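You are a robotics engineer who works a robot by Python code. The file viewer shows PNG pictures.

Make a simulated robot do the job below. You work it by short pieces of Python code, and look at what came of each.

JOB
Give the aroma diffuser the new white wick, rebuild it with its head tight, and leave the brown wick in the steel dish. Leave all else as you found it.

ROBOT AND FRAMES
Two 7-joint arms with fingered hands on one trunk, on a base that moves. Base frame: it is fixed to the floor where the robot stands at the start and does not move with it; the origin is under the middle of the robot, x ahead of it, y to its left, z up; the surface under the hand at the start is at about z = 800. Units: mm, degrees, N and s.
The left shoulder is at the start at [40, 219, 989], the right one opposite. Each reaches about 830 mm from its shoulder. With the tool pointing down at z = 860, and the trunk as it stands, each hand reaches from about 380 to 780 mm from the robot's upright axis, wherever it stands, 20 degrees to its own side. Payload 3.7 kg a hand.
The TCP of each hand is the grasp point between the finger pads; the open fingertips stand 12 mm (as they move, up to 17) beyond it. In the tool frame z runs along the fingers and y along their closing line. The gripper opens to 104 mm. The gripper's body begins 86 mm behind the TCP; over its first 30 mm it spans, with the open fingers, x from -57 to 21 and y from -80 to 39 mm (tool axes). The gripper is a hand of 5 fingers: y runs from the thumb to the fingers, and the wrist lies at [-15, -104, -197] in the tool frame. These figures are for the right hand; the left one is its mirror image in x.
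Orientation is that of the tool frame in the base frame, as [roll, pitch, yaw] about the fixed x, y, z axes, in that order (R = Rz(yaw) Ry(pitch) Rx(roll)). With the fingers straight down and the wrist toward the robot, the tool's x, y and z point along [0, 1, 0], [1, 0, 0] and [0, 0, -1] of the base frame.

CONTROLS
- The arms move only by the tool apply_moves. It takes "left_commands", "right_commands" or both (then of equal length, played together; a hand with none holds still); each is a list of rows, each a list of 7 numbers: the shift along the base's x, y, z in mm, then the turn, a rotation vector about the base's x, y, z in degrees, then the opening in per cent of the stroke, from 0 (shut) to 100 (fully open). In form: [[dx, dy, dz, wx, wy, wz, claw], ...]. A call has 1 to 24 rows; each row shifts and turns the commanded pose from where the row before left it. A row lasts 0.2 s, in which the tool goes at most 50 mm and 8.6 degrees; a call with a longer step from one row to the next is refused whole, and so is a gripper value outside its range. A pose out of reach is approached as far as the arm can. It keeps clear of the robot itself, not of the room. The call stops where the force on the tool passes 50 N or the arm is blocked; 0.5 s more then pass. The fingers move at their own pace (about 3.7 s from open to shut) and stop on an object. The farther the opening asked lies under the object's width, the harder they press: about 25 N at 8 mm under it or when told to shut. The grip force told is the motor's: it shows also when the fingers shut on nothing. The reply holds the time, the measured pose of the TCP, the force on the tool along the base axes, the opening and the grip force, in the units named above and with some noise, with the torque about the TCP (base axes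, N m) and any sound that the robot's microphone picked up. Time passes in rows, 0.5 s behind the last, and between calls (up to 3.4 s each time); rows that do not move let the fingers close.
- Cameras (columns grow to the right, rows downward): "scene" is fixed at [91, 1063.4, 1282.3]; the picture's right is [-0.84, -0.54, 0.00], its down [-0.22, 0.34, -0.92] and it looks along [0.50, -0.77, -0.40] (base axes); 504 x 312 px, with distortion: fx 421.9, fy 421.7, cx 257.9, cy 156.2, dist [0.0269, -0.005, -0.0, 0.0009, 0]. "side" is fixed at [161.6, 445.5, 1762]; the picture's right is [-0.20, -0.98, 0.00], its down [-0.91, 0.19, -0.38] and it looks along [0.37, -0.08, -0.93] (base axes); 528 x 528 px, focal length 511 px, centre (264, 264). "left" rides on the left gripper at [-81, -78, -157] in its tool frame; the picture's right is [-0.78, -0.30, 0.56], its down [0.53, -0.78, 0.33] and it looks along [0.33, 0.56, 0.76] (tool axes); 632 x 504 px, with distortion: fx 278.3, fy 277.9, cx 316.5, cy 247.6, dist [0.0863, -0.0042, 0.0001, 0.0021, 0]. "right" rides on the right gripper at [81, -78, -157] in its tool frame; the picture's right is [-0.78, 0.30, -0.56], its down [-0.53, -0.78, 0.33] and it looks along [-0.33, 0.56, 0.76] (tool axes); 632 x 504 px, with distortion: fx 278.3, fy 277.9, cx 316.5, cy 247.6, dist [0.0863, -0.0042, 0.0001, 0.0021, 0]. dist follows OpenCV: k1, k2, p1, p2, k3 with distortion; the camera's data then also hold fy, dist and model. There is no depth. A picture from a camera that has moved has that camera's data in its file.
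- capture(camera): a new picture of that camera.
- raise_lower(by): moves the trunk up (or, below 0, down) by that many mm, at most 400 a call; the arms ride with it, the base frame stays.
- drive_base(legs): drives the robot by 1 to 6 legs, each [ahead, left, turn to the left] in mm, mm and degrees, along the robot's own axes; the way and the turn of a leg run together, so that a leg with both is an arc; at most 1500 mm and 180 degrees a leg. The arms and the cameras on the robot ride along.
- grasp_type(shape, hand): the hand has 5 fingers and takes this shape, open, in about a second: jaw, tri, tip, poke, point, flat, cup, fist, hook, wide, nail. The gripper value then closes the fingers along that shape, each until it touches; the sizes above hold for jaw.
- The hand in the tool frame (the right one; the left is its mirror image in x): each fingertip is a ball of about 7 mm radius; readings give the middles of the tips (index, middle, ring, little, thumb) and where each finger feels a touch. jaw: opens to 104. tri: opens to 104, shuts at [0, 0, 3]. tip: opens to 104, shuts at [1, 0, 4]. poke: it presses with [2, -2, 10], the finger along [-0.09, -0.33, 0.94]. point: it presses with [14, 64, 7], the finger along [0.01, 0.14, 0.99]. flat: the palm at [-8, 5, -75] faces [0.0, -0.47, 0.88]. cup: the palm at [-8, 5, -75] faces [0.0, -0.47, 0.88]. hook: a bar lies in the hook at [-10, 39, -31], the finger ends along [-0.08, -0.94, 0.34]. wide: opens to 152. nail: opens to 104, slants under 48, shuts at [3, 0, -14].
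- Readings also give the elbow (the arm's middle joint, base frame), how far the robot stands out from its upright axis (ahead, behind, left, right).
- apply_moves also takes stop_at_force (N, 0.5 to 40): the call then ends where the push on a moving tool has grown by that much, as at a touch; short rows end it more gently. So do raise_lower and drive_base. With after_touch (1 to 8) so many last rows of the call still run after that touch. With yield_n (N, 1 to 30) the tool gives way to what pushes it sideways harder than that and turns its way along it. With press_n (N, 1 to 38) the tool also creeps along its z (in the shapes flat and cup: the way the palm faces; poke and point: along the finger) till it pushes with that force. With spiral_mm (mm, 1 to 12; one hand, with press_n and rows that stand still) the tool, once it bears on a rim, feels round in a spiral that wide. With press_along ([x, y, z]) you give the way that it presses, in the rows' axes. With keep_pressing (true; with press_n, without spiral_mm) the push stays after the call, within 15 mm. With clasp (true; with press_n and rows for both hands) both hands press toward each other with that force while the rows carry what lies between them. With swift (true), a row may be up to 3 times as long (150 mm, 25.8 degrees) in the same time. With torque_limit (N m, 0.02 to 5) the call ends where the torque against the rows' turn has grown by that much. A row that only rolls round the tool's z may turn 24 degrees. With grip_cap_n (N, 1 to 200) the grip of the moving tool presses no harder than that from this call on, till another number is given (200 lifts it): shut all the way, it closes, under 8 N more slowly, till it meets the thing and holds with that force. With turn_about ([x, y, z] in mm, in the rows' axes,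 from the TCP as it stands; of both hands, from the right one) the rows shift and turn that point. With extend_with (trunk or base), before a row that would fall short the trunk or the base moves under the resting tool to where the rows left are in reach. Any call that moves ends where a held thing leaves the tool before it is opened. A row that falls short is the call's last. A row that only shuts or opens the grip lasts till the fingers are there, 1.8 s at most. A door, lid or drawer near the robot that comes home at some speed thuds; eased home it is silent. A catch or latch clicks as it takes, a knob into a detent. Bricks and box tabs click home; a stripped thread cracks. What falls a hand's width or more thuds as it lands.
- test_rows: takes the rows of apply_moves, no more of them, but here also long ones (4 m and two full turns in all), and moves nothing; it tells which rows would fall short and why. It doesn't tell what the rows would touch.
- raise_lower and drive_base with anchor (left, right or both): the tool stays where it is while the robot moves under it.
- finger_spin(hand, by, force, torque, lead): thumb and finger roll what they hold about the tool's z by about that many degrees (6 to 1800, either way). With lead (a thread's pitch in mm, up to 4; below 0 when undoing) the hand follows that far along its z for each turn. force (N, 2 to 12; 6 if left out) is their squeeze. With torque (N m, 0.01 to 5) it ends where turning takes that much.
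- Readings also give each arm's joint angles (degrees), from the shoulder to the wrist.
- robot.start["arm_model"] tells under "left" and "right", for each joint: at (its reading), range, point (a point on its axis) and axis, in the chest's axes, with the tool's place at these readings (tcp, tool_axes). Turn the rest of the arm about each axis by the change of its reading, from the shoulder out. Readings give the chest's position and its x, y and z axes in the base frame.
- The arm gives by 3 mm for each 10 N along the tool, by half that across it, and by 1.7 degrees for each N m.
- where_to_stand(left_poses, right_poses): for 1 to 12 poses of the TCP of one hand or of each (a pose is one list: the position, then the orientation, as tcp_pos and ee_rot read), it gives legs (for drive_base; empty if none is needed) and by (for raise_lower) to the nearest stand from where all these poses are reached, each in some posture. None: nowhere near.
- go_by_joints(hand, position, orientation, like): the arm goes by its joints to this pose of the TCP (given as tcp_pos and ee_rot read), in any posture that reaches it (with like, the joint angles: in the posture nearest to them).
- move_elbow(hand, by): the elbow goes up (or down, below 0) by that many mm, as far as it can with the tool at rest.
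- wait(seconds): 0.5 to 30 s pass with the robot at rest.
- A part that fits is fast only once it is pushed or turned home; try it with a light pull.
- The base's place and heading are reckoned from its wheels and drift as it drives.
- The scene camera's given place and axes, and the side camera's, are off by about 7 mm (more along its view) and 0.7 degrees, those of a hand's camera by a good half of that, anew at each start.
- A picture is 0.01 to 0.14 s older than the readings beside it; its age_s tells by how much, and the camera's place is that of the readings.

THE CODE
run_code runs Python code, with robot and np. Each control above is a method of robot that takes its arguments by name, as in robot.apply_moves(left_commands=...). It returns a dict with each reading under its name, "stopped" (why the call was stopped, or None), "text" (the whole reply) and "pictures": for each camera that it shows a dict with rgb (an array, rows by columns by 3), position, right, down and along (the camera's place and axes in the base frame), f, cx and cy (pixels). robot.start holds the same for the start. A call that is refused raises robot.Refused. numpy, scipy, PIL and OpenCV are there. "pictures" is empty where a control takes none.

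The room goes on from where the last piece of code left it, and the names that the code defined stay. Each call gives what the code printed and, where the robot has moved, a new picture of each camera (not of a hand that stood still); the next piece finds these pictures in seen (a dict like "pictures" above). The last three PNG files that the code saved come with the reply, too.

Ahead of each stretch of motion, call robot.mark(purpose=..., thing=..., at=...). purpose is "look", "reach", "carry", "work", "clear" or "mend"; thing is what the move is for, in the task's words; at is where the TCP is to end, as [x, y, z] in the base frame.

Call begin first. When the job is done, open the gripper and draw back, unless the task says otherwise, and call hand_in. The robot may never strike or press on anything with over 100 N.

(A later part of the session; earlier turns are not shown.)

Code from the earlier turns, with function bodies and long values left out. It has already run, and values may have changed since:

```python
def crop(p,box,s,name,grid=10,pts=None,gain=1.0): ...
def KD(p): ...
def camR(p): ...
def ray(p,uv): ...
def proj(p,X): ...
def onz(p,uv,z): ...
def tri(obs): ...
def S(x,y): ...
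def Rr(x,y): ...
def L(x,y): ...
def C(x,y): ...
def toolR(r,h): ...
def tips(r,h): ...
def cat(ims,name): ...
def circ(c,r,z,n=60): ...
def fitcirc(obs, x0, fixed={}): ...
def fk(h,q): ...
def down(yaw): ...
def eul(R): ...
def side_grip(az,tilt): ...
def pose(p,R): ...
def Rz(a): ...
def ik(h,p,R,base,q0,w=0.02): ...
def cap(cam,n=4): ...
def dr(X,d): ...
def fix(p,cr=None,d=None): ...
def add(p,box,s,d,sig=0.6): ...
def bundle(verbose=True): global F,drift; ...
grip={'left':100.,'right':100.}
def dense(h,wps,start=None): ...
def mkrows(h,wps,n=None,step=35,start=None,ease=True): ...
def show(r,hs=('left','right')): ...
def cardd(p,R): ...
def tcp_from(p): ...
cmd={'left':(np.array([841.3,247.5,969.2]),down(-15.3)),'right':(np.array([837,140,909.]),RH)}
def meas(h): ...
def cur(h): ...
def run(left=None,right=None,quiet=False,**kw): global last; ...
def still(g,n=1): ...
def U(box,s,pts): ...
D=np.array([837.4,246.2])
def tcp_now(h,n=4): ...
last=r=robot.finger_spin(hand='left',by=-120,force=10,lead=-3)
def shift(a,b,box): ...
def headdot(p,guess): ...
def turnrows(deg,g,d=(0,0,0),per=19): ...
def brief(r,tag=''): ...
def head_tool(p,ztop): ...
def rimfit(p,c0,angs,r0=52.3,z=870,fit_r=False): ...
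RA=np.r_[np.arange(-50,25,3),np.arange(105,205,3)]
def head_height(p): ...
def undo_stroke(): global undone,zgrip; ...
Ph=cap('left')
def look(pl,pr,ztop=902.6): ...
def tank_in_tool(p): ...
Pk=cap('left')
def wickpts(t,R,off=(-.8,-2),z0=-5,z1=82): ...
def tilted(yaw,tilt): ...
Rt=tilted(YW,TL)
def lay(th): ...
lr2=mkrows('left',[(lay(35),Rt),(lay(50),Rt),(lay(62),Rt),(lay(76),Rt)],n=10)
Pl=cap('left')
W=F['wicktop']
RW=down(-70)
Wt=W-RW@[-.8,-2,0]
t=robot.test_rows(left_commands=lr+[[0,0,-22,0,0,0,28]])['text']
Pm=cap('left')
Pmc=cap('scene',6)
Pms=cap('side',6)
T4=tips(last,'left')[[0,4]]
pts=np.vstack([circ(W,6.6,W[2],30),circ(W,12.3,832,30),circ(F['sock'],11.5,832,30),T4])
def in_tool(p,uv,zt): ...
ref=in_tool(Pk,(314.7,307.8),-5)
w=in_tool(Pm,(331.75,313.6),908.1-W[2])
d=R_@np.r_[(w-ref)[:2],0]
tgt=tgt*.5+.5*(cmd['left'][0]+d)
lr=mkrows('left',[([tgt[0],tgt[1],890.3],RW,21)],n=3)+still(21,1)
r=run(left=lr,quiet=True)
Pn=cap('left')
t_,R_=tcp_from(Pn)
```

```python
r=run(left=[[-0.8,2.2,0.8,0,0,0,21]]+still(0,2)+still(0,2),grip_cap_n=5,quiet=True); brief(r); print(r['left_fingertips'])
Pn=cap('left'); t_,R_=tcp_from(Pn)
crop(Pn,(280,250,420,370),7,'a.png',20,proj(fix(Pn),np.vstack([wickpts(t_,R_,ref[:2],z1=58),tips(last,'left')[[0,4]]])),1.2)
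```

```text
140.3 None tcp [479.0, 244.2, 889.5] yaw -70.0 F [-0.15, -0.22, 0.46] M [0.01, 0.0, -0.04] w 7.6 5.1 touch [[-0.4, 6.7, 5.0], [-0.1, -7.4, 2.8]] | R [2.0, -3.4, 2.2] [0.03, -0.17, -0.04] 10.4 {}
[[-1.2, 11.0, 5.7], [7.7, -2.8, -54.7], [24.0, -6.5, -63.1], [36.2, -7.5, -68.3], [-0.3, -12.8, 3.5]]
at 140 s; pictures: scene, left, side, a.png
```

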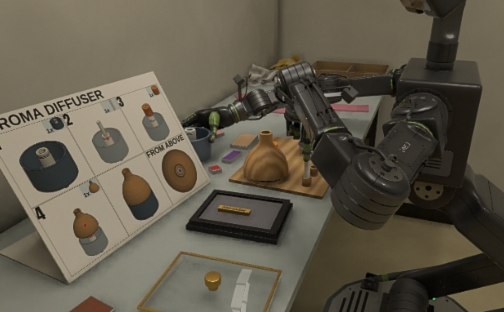

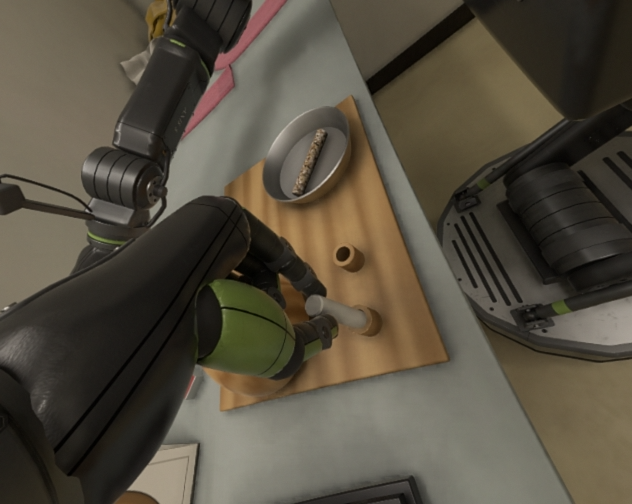

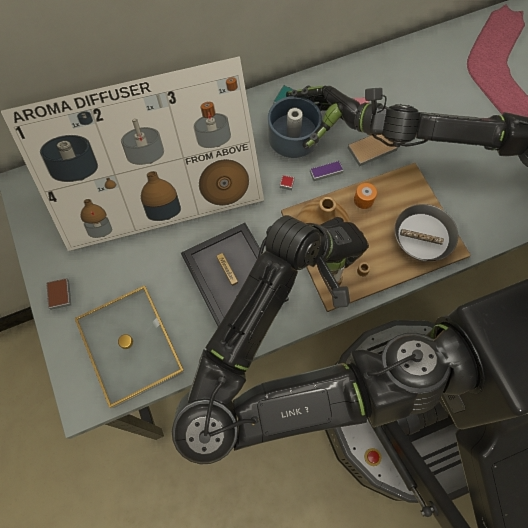

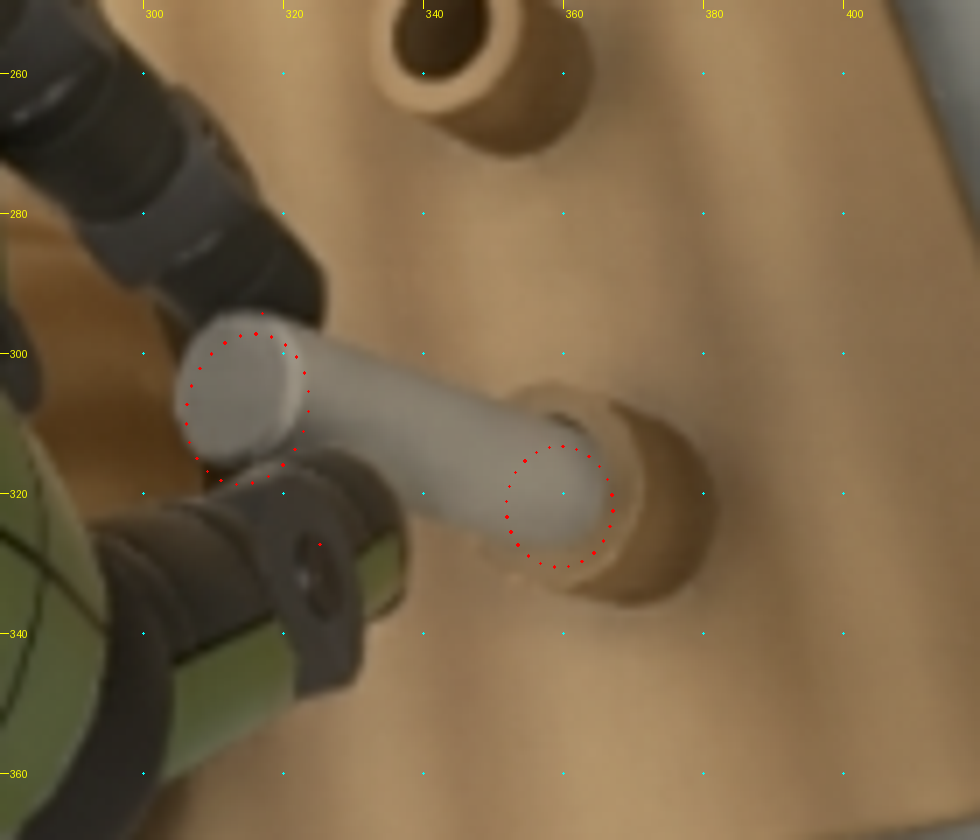

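```python
robot.mark(purpose='carry',thing='white wick',at=[837.8,246.5,897])
r=run(left=[[0,0,6,0,0,0,0],[0,0,12,0,0,0,0],[0,0,16,0,0,0,0]],quiet=True); brief(r)
if r['stopped'] is None:
    lr=mkrows('left',[([490,245,1000],down(-62)),([560,245,1035],down(-48)),([640,245,1035],down(-35)),([800,246,1000],down(-17)),([837.8,246.5,974],down(-15))],step=35)+still(0,1)
    t=robot.test_rows(left_commands=lr)['text']; print(t[:60])
    if t.startswith('every'):
        r=run(left=lr); brief(r)
Po=cap('left'); Por=cap('right'); print(tank_in_tool(Po)); t_,R_=tcp_from(Po)
crop(Po,(295,275,415,360),9,'a.png',10,None,1.2)
crop(Por,(120,130,330,320),5.5,'b.png',20,None,1.2)
```

```text
141.4 None tcp [478.6, 243.8, 923.7] yaw -70.0 F [0.0, 0.5, -1.1] M [-0.01, 0.03, -0.01] w 6.7 4.6 touch [[0.3, 7.1, 4.6], [-0.7, -7.2, 3.1]] | R [1.8, -3.4, 1.3] [0.03, -0.14, -0.03] 9.5 {}
every row is in reach
left fingertips at the last pose, as n
t 144.7 stopped None {"left joints allow a turn about the tool's z of": [50.0, -100.0]}
left {'tcp_pos': [840.2, 246.1, 974.1], 'ee_rot': [-179.7, 0.0, 74.8], 'force': [0.1, -0.2, -0.4], 'moment': [0.01, -0.02, 0.01], 'width': 6.7, 'finger_force': 5.3, 'shape': 'tip', 'fingertips': [[-1.2, 11.0, 5.7], [7.2, -3.4, -56.8], [25.5, -5.2, -64.3], [36.8, -5.5, -68.8], [-0.3, -12.8, 3.5]], 'touch': [[0.2, 7.1, 4.3], None, None, None, [-0.6, -7.4, 2.4]], 'joint angles': [98.6, 29.7, -67.1, 66.7, 78.5, -81.8, 11.2], 'elbow': [503.1, 388.6, 1040.4]}
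chest [251.4, -19.4, 989.0]
cmd {'left': array([837.8, 246.5, 974. ])}
 144.7 None tcp [840.2, 246.1, 974.1] yaw -15.2 F [0.1, -0.2, -0.4] M [0.01, -0.02, 0.01] w 6.7 5.3 touch [[0.2, 7.1, 4.3], [-0.6, -7.4, 2.4]] | R [1.7, -3.6, 1.3] [0.03, -0.14, -0.04] 9.6 {}
(array([-0.94, -3.5 ,  0.03]), array([836.18, 246.05]), np.float64(51.58), np.float64(0.09), array([839.81, 246.04, 973.74]))
at 145 s; pictures: scene, left, side, a.png, b.png
```

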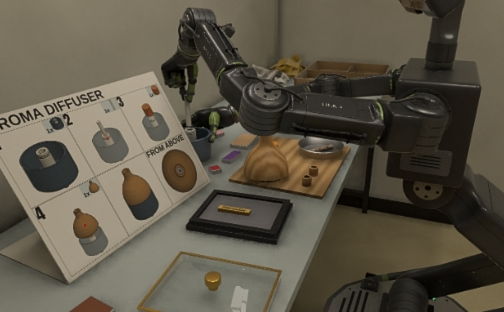

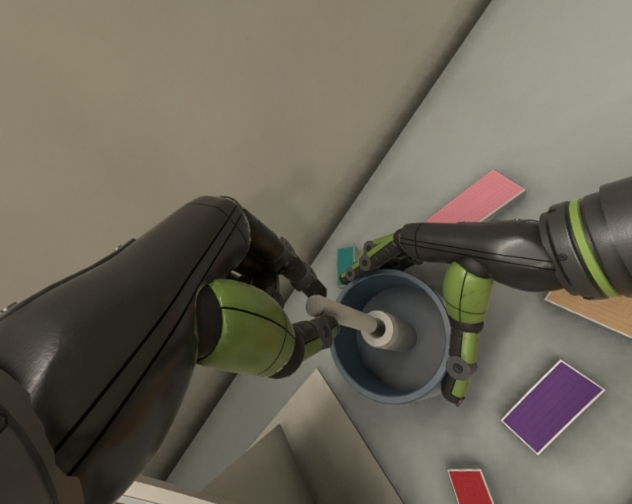

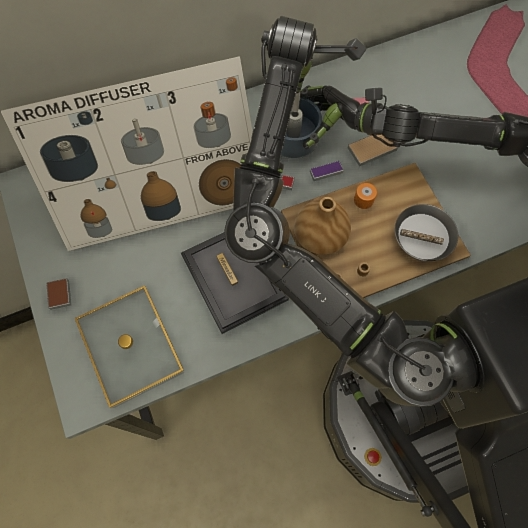

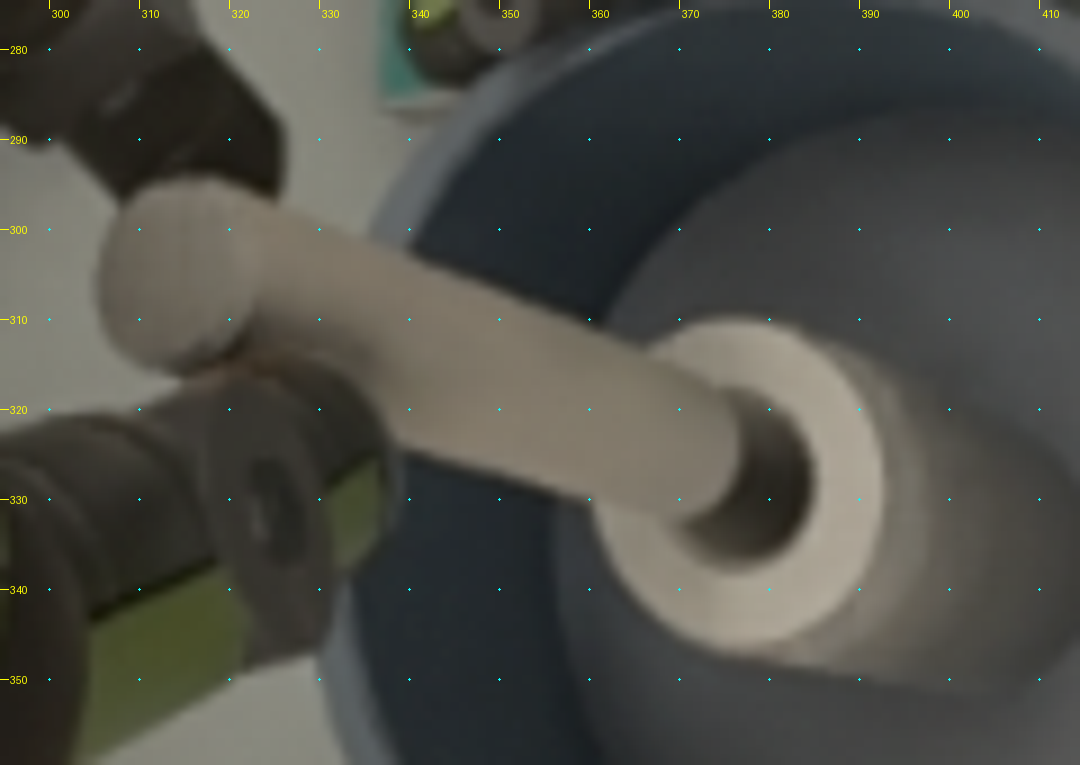

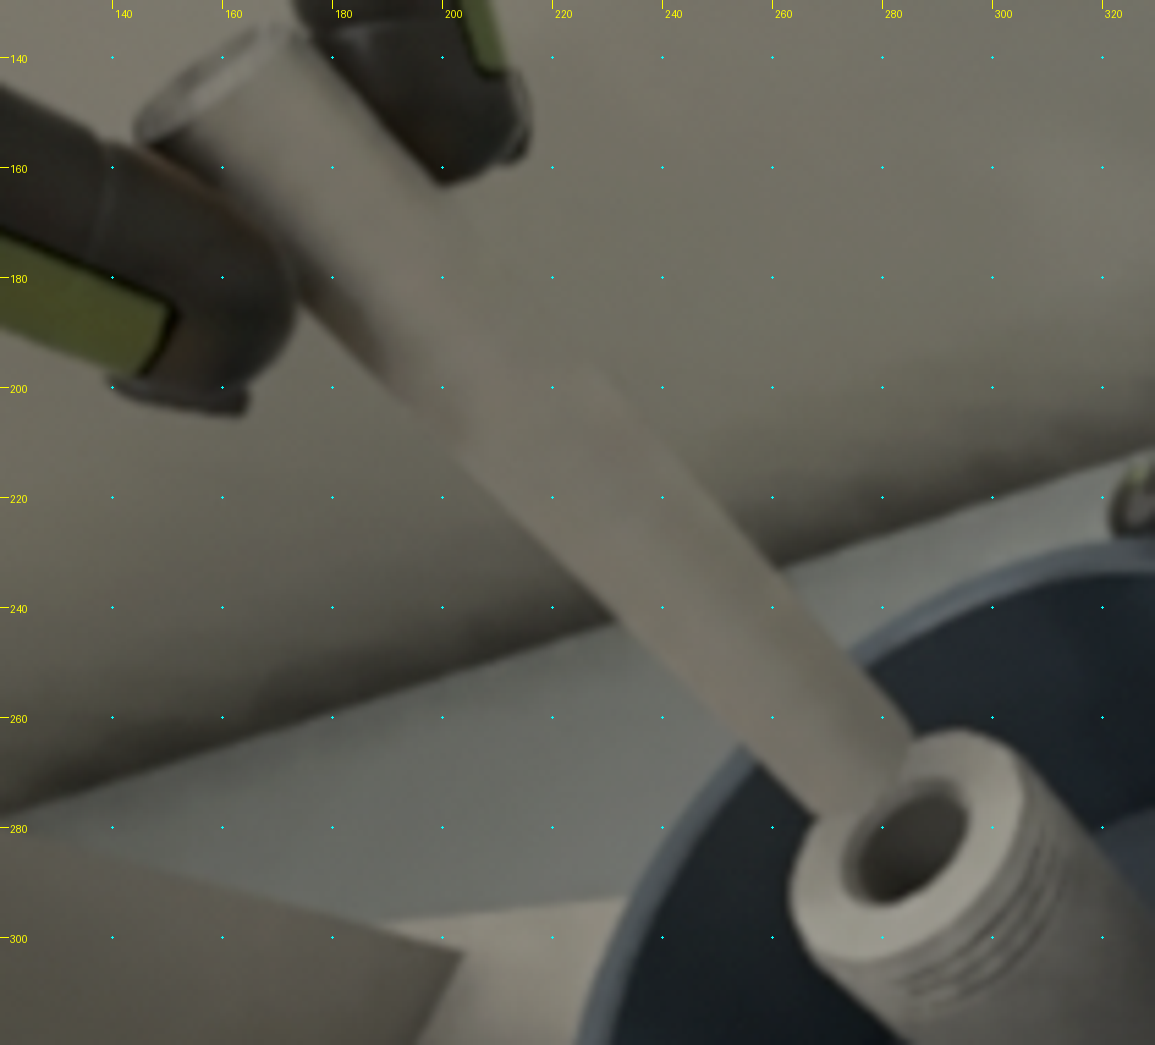

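```python
def axis_plane(p,e1,e2):
    q=fix(p); ns=[]
    for e in(e1,e2):
        ds=np.array([ray(q,u)[1] for u in e]); n=np.cross(ds[0],ds[-1]); ns.append(n/np.linalg.norm(n))
    n=ns[0]+ns[1]; return q['position'],n/np.linalg.norm(n),np.degrees(np.arccos(ns[0]@ns[1]))
oL,nL,aL=axis_plane(Po,U((295,275),9,[(275,200),(590,321)]),U((295,275),9,[(410,447),(580,495)]))
oR,nR,aR=axis_plane(Por,U((120,130),5.5,[(380,122),(910,728)]),U((120,130),5.5,[(330,340),(812,812)]))
hL=onz(fix(Po),U((295,275),9,[(738.5,486)])[0],884.2); hR=onz(fix(Por),U((120,130),5.5,[(907,845.5)])[0],884.2)
print(hL,hR,aL,aR,nL,nR)
A=np.array([nL[:2],nR[:2]]); b=np.array([nL@(oL-hL),nR@(oR-hR)]); print(b,'offset at hole',np.linalg.solve(A,b), 'at top',np.linalg.solve(A,b-90*np.array([nL[2],nR[2]])))
eL=[(Po,u) for u in U((295,275),9,[(722,388),(740,440),(725,490),(690,517),(655,519)])]
eR=[(Por,u) for u in U((120,130),5.5,[(913,738),(900,778),(868,812),(830,820)])]
for z in(893,894,895,896):
    a,_=fitcirc(eL,[838,246,z,6.6],{2:z,3:6.5}); b_,_=fitcirc(eR,[838,246,z,6.6],{2:z,3:6.5}); print(z,a[:2]-hL[:2],b_[:2]-hR[:2])
Poc=cap('scene',8); crop(Poc,(172,85,208,140),18,'a.png',5,proj(fix(Poc),[[837.4,246.3,z] for z in range(870,980,8)]),1.5)
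```

```text
[835.7  246.33 884.2 ] [835.56 244.28 884.2 ] 7.225644249138614 6.164216615248952 [-0.54  0.84  0.01] [-0.82  0.58  0.01]
[-2.35 -2.05] offset at hole [ 0.98 -2.17] at top [ 2.29 -2.08]
893 [3.68 0.21] [4.18 2.18]
894 [ 3.33 -0.03] [3.46 1.15]
895 [ 2.99 -0.27] [2.75 0.13]
896 [ 2.65 -0.51] [ 2.03 -0.9 ]
at 145 s; pictures: a.png
```

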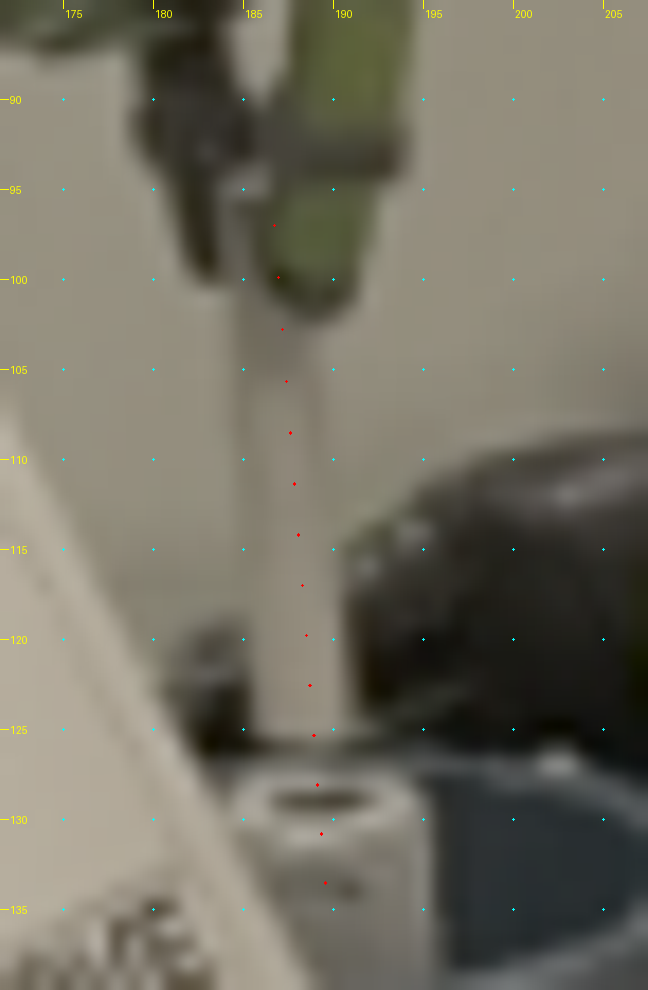

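```python
T0=tank_in_tool(Po)[0]; t_,R_=tcp_from(Po); goal=T0+R_.T@[2.6,-0.7,0]; print('tank in tool when aligned',goal)
r=run(left=[[-1.4,0.5,-4,0,0,0,0],[0,0,-3,0,0,0,0]]+still(0,1),quiet=True); brief(r)
Pp=cap('left'); Ppr=cap('right'); o=tank_in_tool(Pp); print(o,'need',R_@(o[0]-goal))
cat([crop(Pp,(335,295,405,360),8,'a.png',10,None,1.2),crop(Ppr,(240,240,320,315),8,'b.png',20,None,1.2)],'a.png')
```

```text
tank in tool when aligned [-0.93 -0.81  0.01]
 145.6 None tcp [839.0, 247.1, 967.4] yaw -15.2 F [0.0, -0.3, 1.1] M [-0.05, 0.0, -0.01] w 6.7 5.4 touch [[-1.2, 7.0, 5.3], [-0.2, -7.2, 2.7]] | R [1.8, -2.3, 1.8] [-0.02, -0.14, -0.07] 10.2 {}
(array([-0.57, -0.91,  0.  ]), array([837.29, 247.39]), np.float64(52.04), np.float64(0.08), array([838.32, 247.7 , 968.21])) need [0.   0.37 0.  ]
at 146 s; pictures: scene, left, side, b.png, a.png
```

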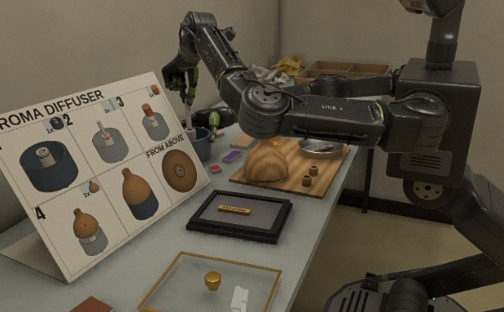

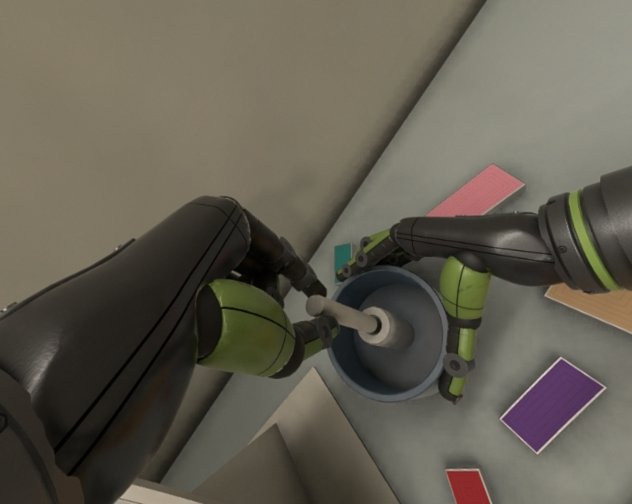

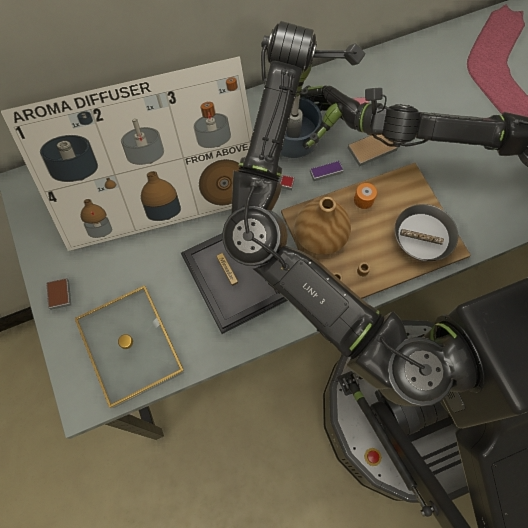

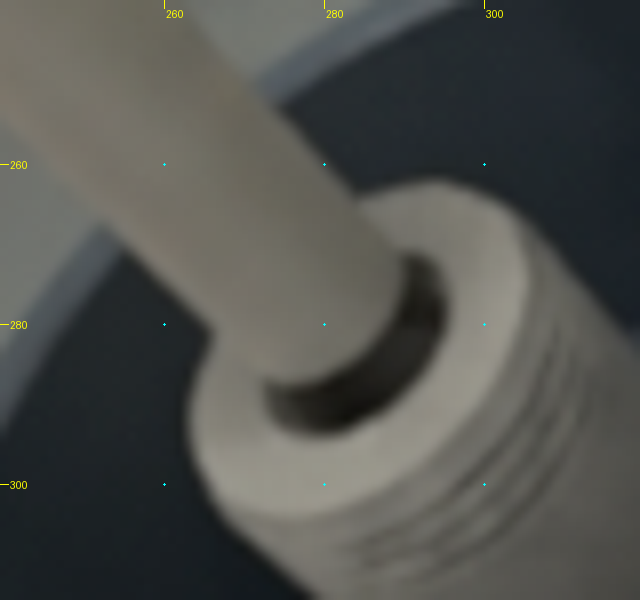

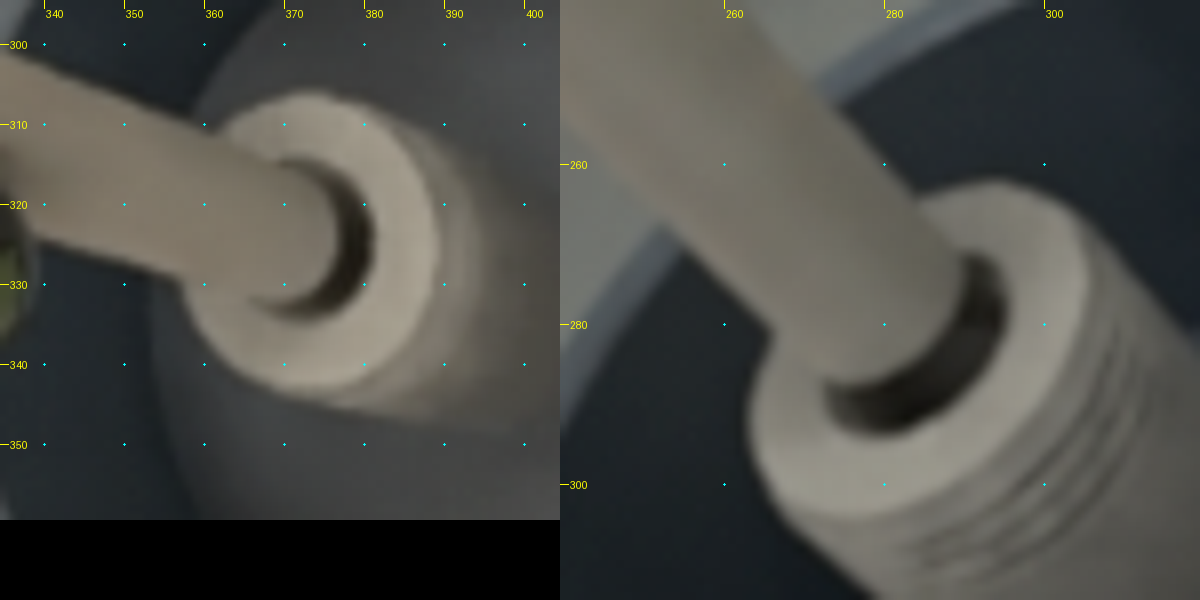

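```python
robot.mark(purpose='work',thing='white wick (into the tube)',at=[837.5,246.8,897])
r=run(left=[[0,0,-3,0,0,0,0]]*5,stop_at_force=2.5,quiet=True); brief(r)
if r['stopped'] is None:
    r=run(left=[[0.05,-0.03,-5,0,0,0,0]]*10+[[0,0,-1.5,0,0,0,0]]*6,stop_at_force=2.5,quiet=True); brief(r)
Pq=cap('left'); Pqr=cap('right'); look(Pq,Pqr); print(tank_in_tool(Pq))
```

```text
147.0 None tcp [836.9, 247.1, 953.1] yaw -15.2 F [0.3, 0.7, 0.5] M [0.0, 0.01, 0.01] w 6.7 5.4 touch [[-1.6, 7.4, 4.3], [-1.1, -7.4, 2.1]] | R [2.0, -3.6, 0.4] [-0.03, -0.2, -0.03] 10.3 {}
 150.6 stopped in row 15 (left hand): the force on the tool changed by as much as was asked; the commanded pose now lies on the row's line, as far along as the tool got tcp [839.1, 246.2, 897.9] yaw -15.2 F [0.7, -0.8, 1.0] M [0.0, 0.01, 0.0] w 8.7 5.4 touch [[-0.9, 5.4, 3.6], [0.1, -6.7, 2.8]] | R [0.6, -1.5, 1.3] [0.02, -0.1, -0.06] 10.0 {}
tank by right [836.85 245.91]
(array([ 0.15, -0.34,  0.  ]), array([836.3 , 247.43]), np.float64(51.98), np.float64(0.08), array([836.6 , 247.2 , 898.06]))
at 151 s; pictures: scene, left, side, a.png, b.png
```

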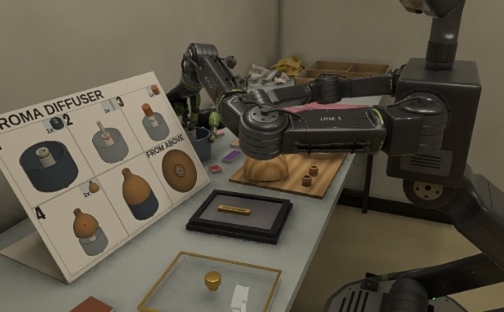

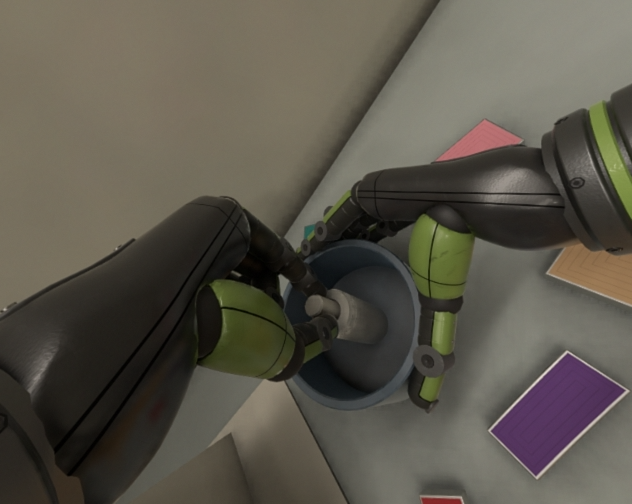

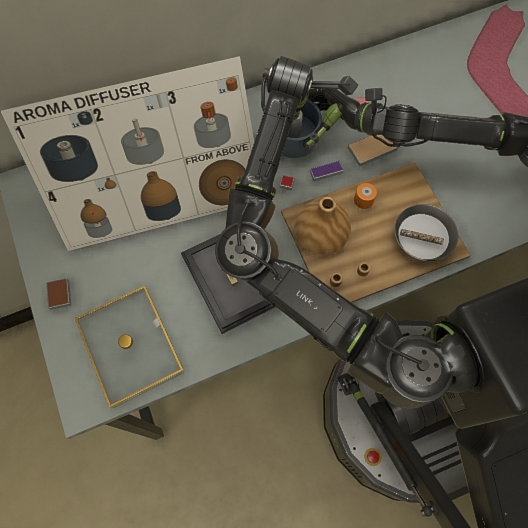

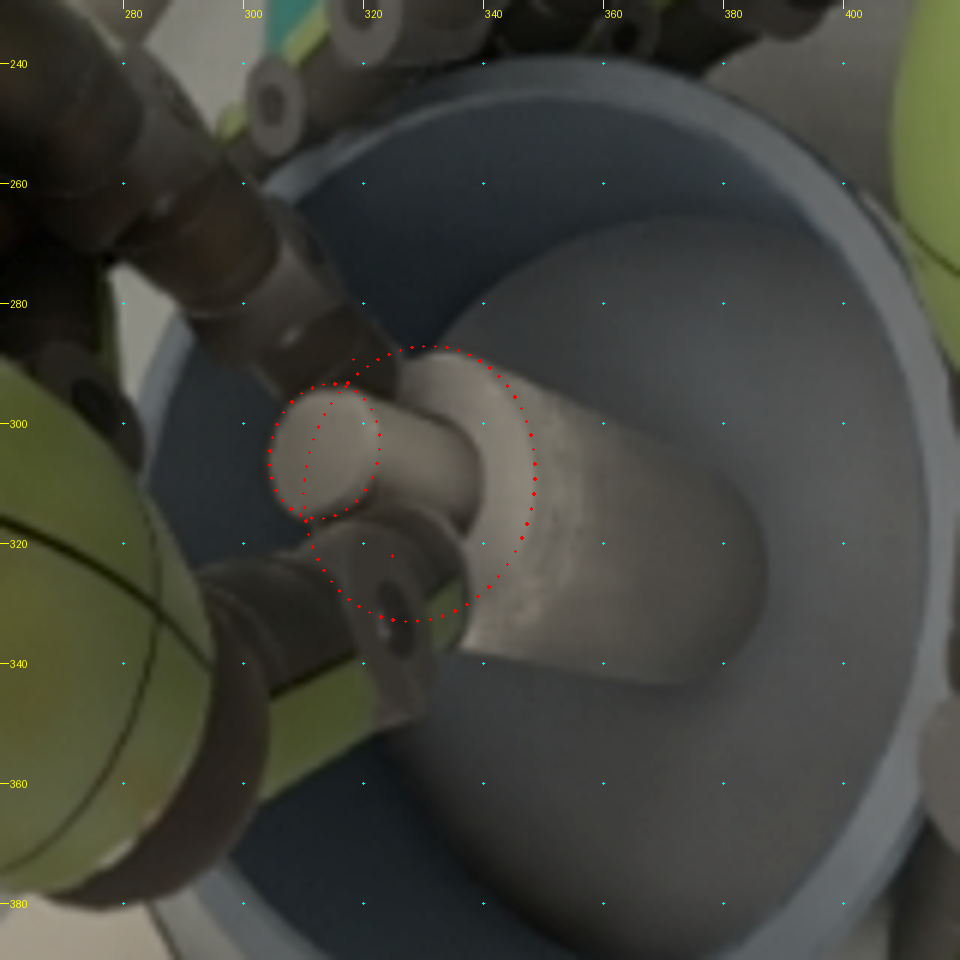

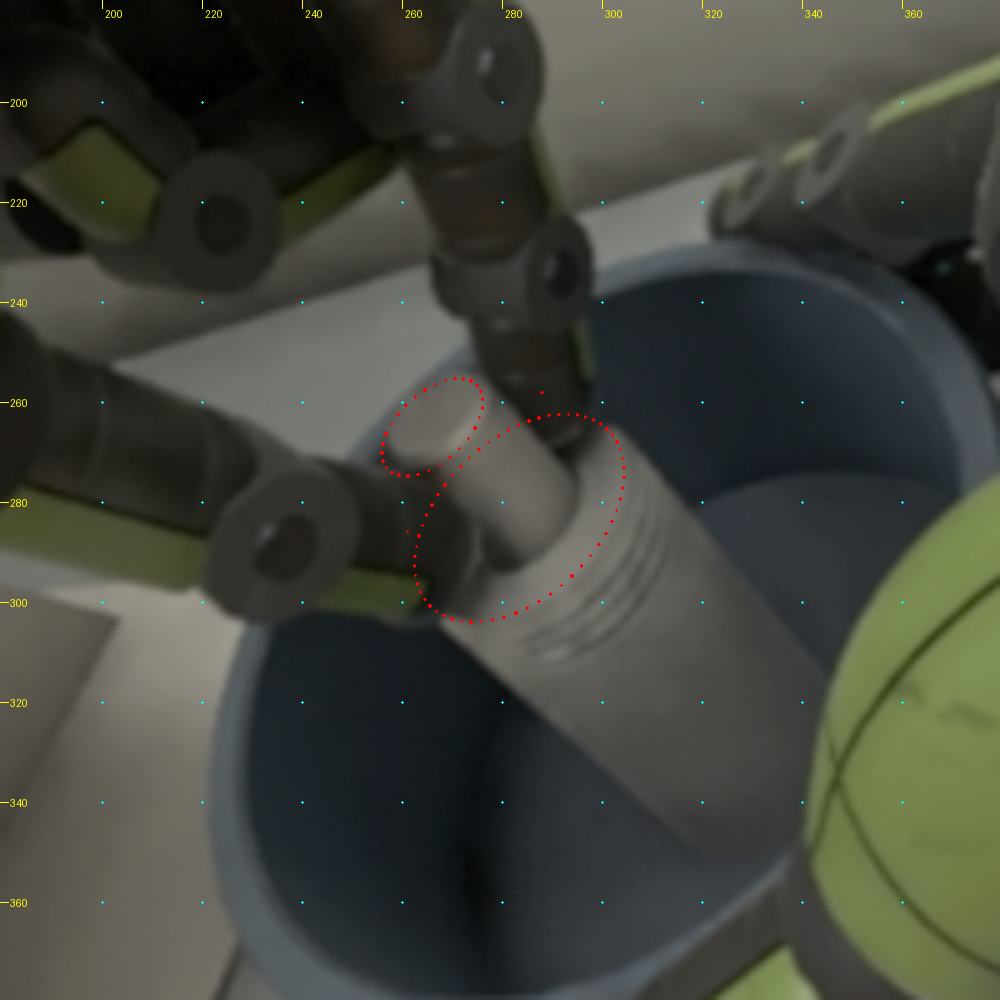

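```python
cmd['left']=(np.array([836.9,246.7,897.5]),down(-15))
robot.mark(purpose='clear',thing='white wick',at=[830,246,945])
r=run(left=still(30,1)+[[0,0,14,0,0,0,40],[-7,0,32,0,0,0,60]],quiet=True); brief(r)
Prr=cap('right')
robot.mark(purpose='reach',thing='diffuser head',at=[644,137,837])
last=robot.grasp_type(shape='tri',hand='left'); grip['left']=100.
uv,s=headdot(Ph,proj(fix(Ph),[644,137,847])[0]); HB=onz(fix(Ph),uv,847); print(HB,s, onz(fix(Pms),(366.5,191.5),847))
RB=down(-10); Ht=(HB[:2]+[643.9,137.0])/2
lr=mkrows('left',[([715,240,975],down(-13),56),([657,185,955],down(-11),56),([Ht[0],Ht[1]+2,900],RB,56),([Ht[0],Ht[1],864],RB,56)],step=35)+still(56,1)
t=robot.test_rows(left_commands=lr)['text']; print(t[:40])
if t.startswith('every'):
    r=run(left=lr,quiet=True); brief(r)
Ps=cap('left'); uv,s=headdot(Ps,proj(fix(Ps),[Ht[0],Ht[1],847])[0]); t_,R_=tcp_from(Ps); hw=in_tool(Ps,uv,t_[2]-847); print(hw,t_,s)
c,_,_=rimfit(Prr,D,RA,r0=52.7)
crop(Prr,(220,220,360,360),6,'a.png',20,proj(fix(Prr),np.vstack([circ(c,15.3,884.2),circ(c,7,902.6,30)])),1.3)
```

```text
152.4 None tcp [832.6, 246.9, 945.0] yaw -15.2 F [-0.7, 0.4, 0.5] M [0.0, -0.02, -0.04] w 61.3 0.2 touch [] | R [0.0, -1.8, 0.3] [-0.01, -0.14, -0.05] 10.3 {}
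[643.97 136.96 847.  ] [ 19  16  23  28 520] [642.05 137.67 847.  ]
every row is in reach
left fingertips at
 155.9 None tcp [645.1, 135.0, 864.3] yaw -10.0 F [-0.2, -0.2, -1.0] M [0.0, -0.02, -0.01] w 58.3 0.1 touch [] | R [0.9, -1.5, 1.0] [0.03, -0.12, -0.01] 9.7 {}
[ 1.34 -0.85 17.54] [642.61 135.98 864.54] [ 19  18  25  30 557]
at 156 s; pictures: scene, left, side, a.png
```

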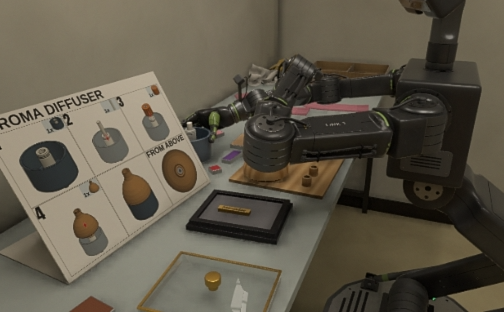

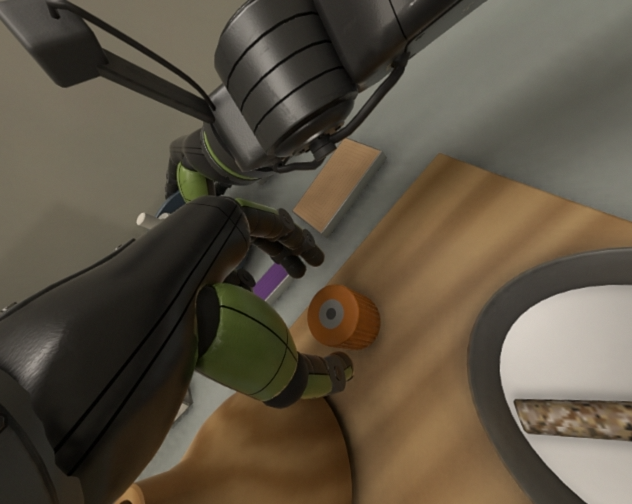

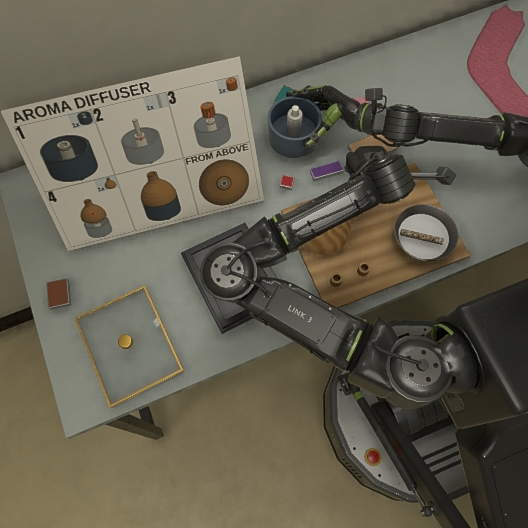

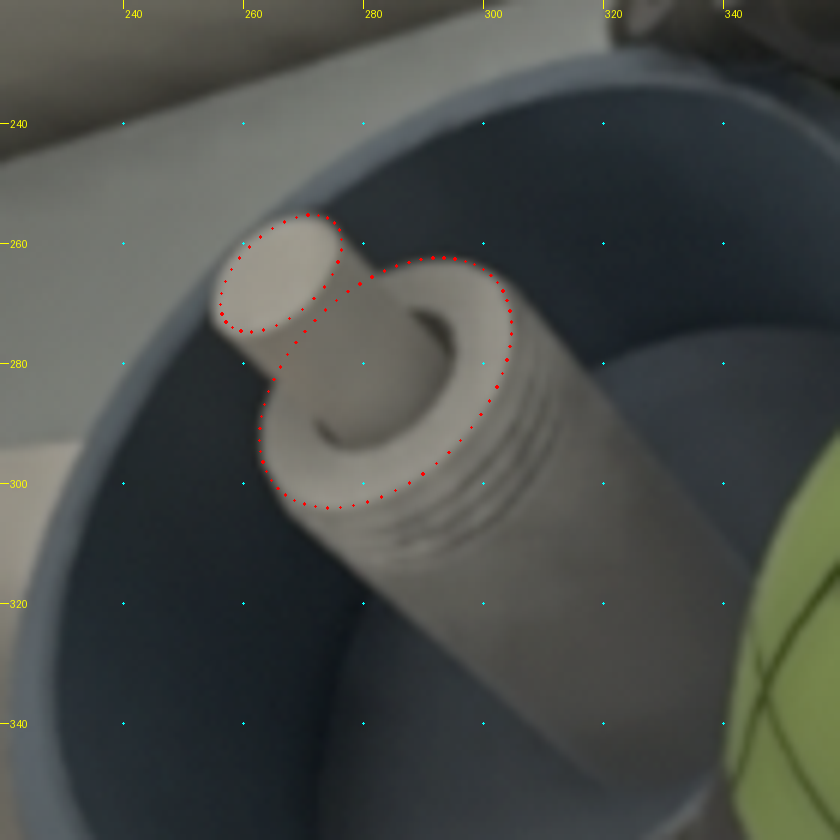

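```python
p=cmd['left'][0]+[-0.4,0.8,0]; p[2]=837.5
lr=mkrows('left',[(p,RB,50)],n=3)+still(50,1)
r=run(left=lr,quiet=True); brief(r)
Ps=cap('left'); uv,s=headdot(Ps,(310,303)); t_,R_=tcp_from(Ps); hw=in_tool(Ps,uv,-10); print(uv,hw,t_,s)
if np.abs(hw[:2]).max()<2.5:
    r=run(left=still(28,2)+still(28,3),grip_cap_n=9,quiet=True); brief(r); print(r['left_fingertips'])
Pt=cap('left'); uv,s=headdot(Pt,(310,303)); hw=in_tool(Pt,uv,-10); print(uv,hw,s)
cat([crop(Ps,(260,250,390,380),5,'a.png',20,None,1.4),crop(Pt,(260,250,390,380),5,'a.png',20,None,1.4)],'a.png')
```

```text
157.0 None tcp [645.6, 136.1, 839.3] yaw -10.0 F [-0.5, 0.1, 0.6] M [0.01, 0.01, 0.0] w 51.7 0.0 touch [] | R [0.5, -1.6, 1.6] [0.0, -0.13, 0.01] 10.2 {}
[307.88 307.33] [  1.42  -1.47 -10.  ] [645.02 135.92 838.22] [ 15  19  26  32 636]
 159.2 None tcp [645.8, 136.1, 839.6] yaw -10.0 F [0.08, 0.14, 0.12] M [-0.02, -0.01, 0.06] w 36.0 9.0 touch [[-5.7, 19.4, 4.0], [6.6, 21.9, 4.4], [-1.5, -19.9, 2.9]] | R [0.7, -1.4, 0.0] [-0.02, -0.14, -0.07] 10.6 {}
[[-9.1, 25.6, 4.5], [8.5, 25.2, 4.5], [25.7, -5.8, -63.2], [35.8, -6.6, -70.1], [-0.2, -25.0, 2.5]]
[306.86 303.37] [  1.28   1.18 -10.  ] [ 15  15  25  32 623]
at 159 s; pictures: scene, left, side, a.png
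```

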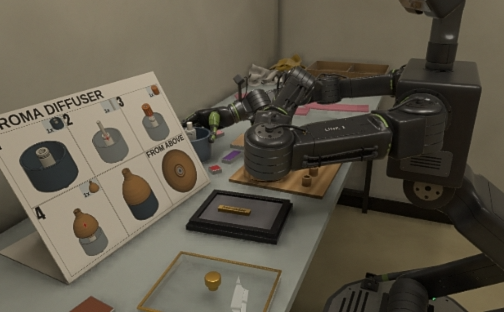

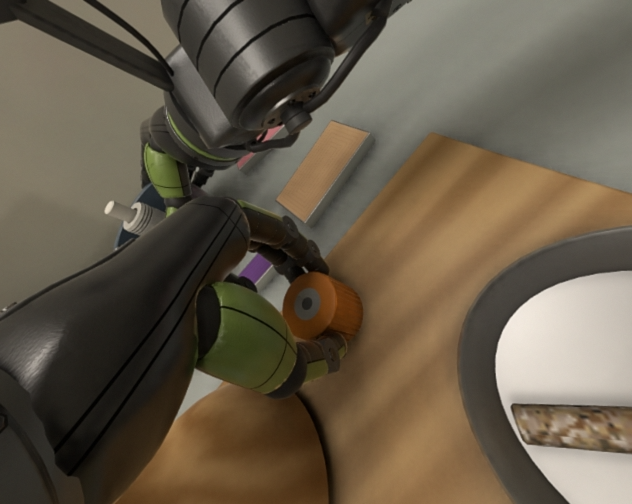

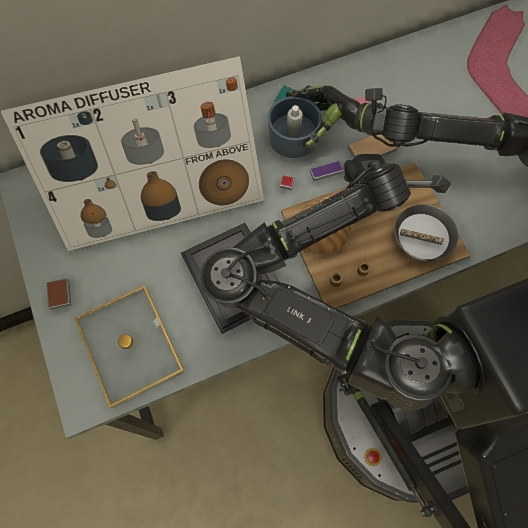

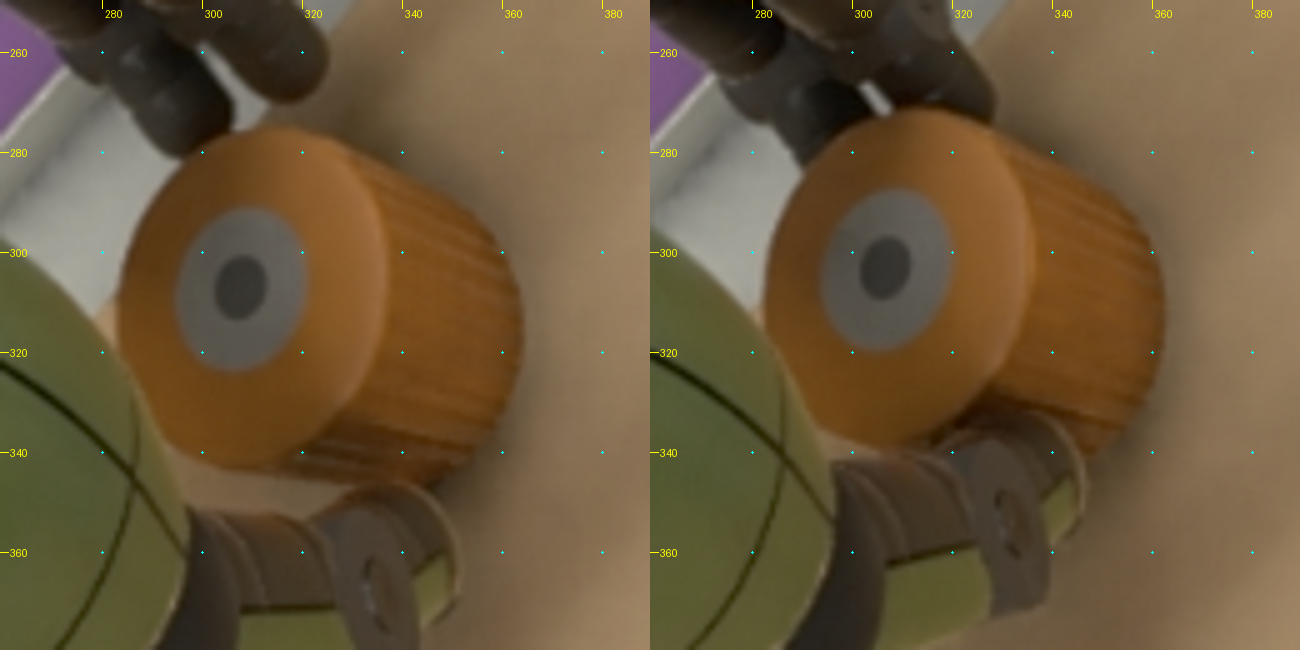

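```python
robot.mark(purpose='carry',thing='diffuser head',at=[837,246,906])
R35=down(35); hoff=np.array([0.5,0.8,0]); AX=np.array([837.2,246.9,0])
pT=AX-R35@hoff
lr=mkrows('left',[([644,138,890],RB),([657,185,960],down(-8)),([712,240,985],down(2)),([825,246,962],down(30)),([pT[0],pT[1],940],R35)],step=35)+[[0,0,-10,0,0,0,28],[0,0,-5,0,0,0,28]]+still(28,1)
t=robot.test_rows(left_commands=lr)['text']; print(t[:40])
if t.startswith('every'):
    r=run(left=lr,quiet=True); brief(r)
Pu=cap('left'); Pur=cap('right'); Puc=cap('scene',6)
uv,s=headdot(Pu,(310,303)); print(uv,in_tool(Pu,uv,-8.5),s); print(tank_in_tool(Pu))
c,_,_=rimfit(Pur,D,RA,r0=52.7); cl=tank_in_tool(Pu)[1]; z=tcp_from(Pu)[0][2]
crop(Pu,(260,240,420,390),6,'a.png',20,proj(fix(Pu),np.vstack([circ(cl,21,z+8.5),circ(cl,21.5,z-28),circ(cl,15.3,812)])),1.4)
crop(Pur,(190,180,370,360),6,'b.png',20,proj(fix(Pur),np.vstack([circ(c,21,z+8.5),circ(c,21.5,z-28),circ(c,15.3,884.2)])),1.4)
crop(Puc,(170,95,210,145),16,'c.png',5,proj(fix(Puc),[[837.4,246.3,z] for z in range(870,950,8)]),1.5)
```

```text
every row is in reach
left fingertips at
 162.6 None tcp [839.1, 246.7, 925.8] yaw 34.9 F [0.2, 1.1, -0.1] M [-0.02, -0.02, -0.02] w 34.9 9.4 touch [[-6.2, 19.7, 3.7], [6.5, 20.9, 4.5], [0.0, -18.9, 3.1]] | R [1.1, -0.9, 1.1] [0.03, -0.13, -0.02] 9.9 {}
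[306.76 304.  ] [ 2.34  1.61 -8.5 ] [ 14  16  26  31 638]
(array([ 0.89, -1.27, -0.  ]), array([838.53, 246.81]), np.float64(52.21), np.float64(0.08), array([840.08, 246.81, 925.88]))
at 163 s; pictures: scene, left, side, a.png, b.png, c.png
```

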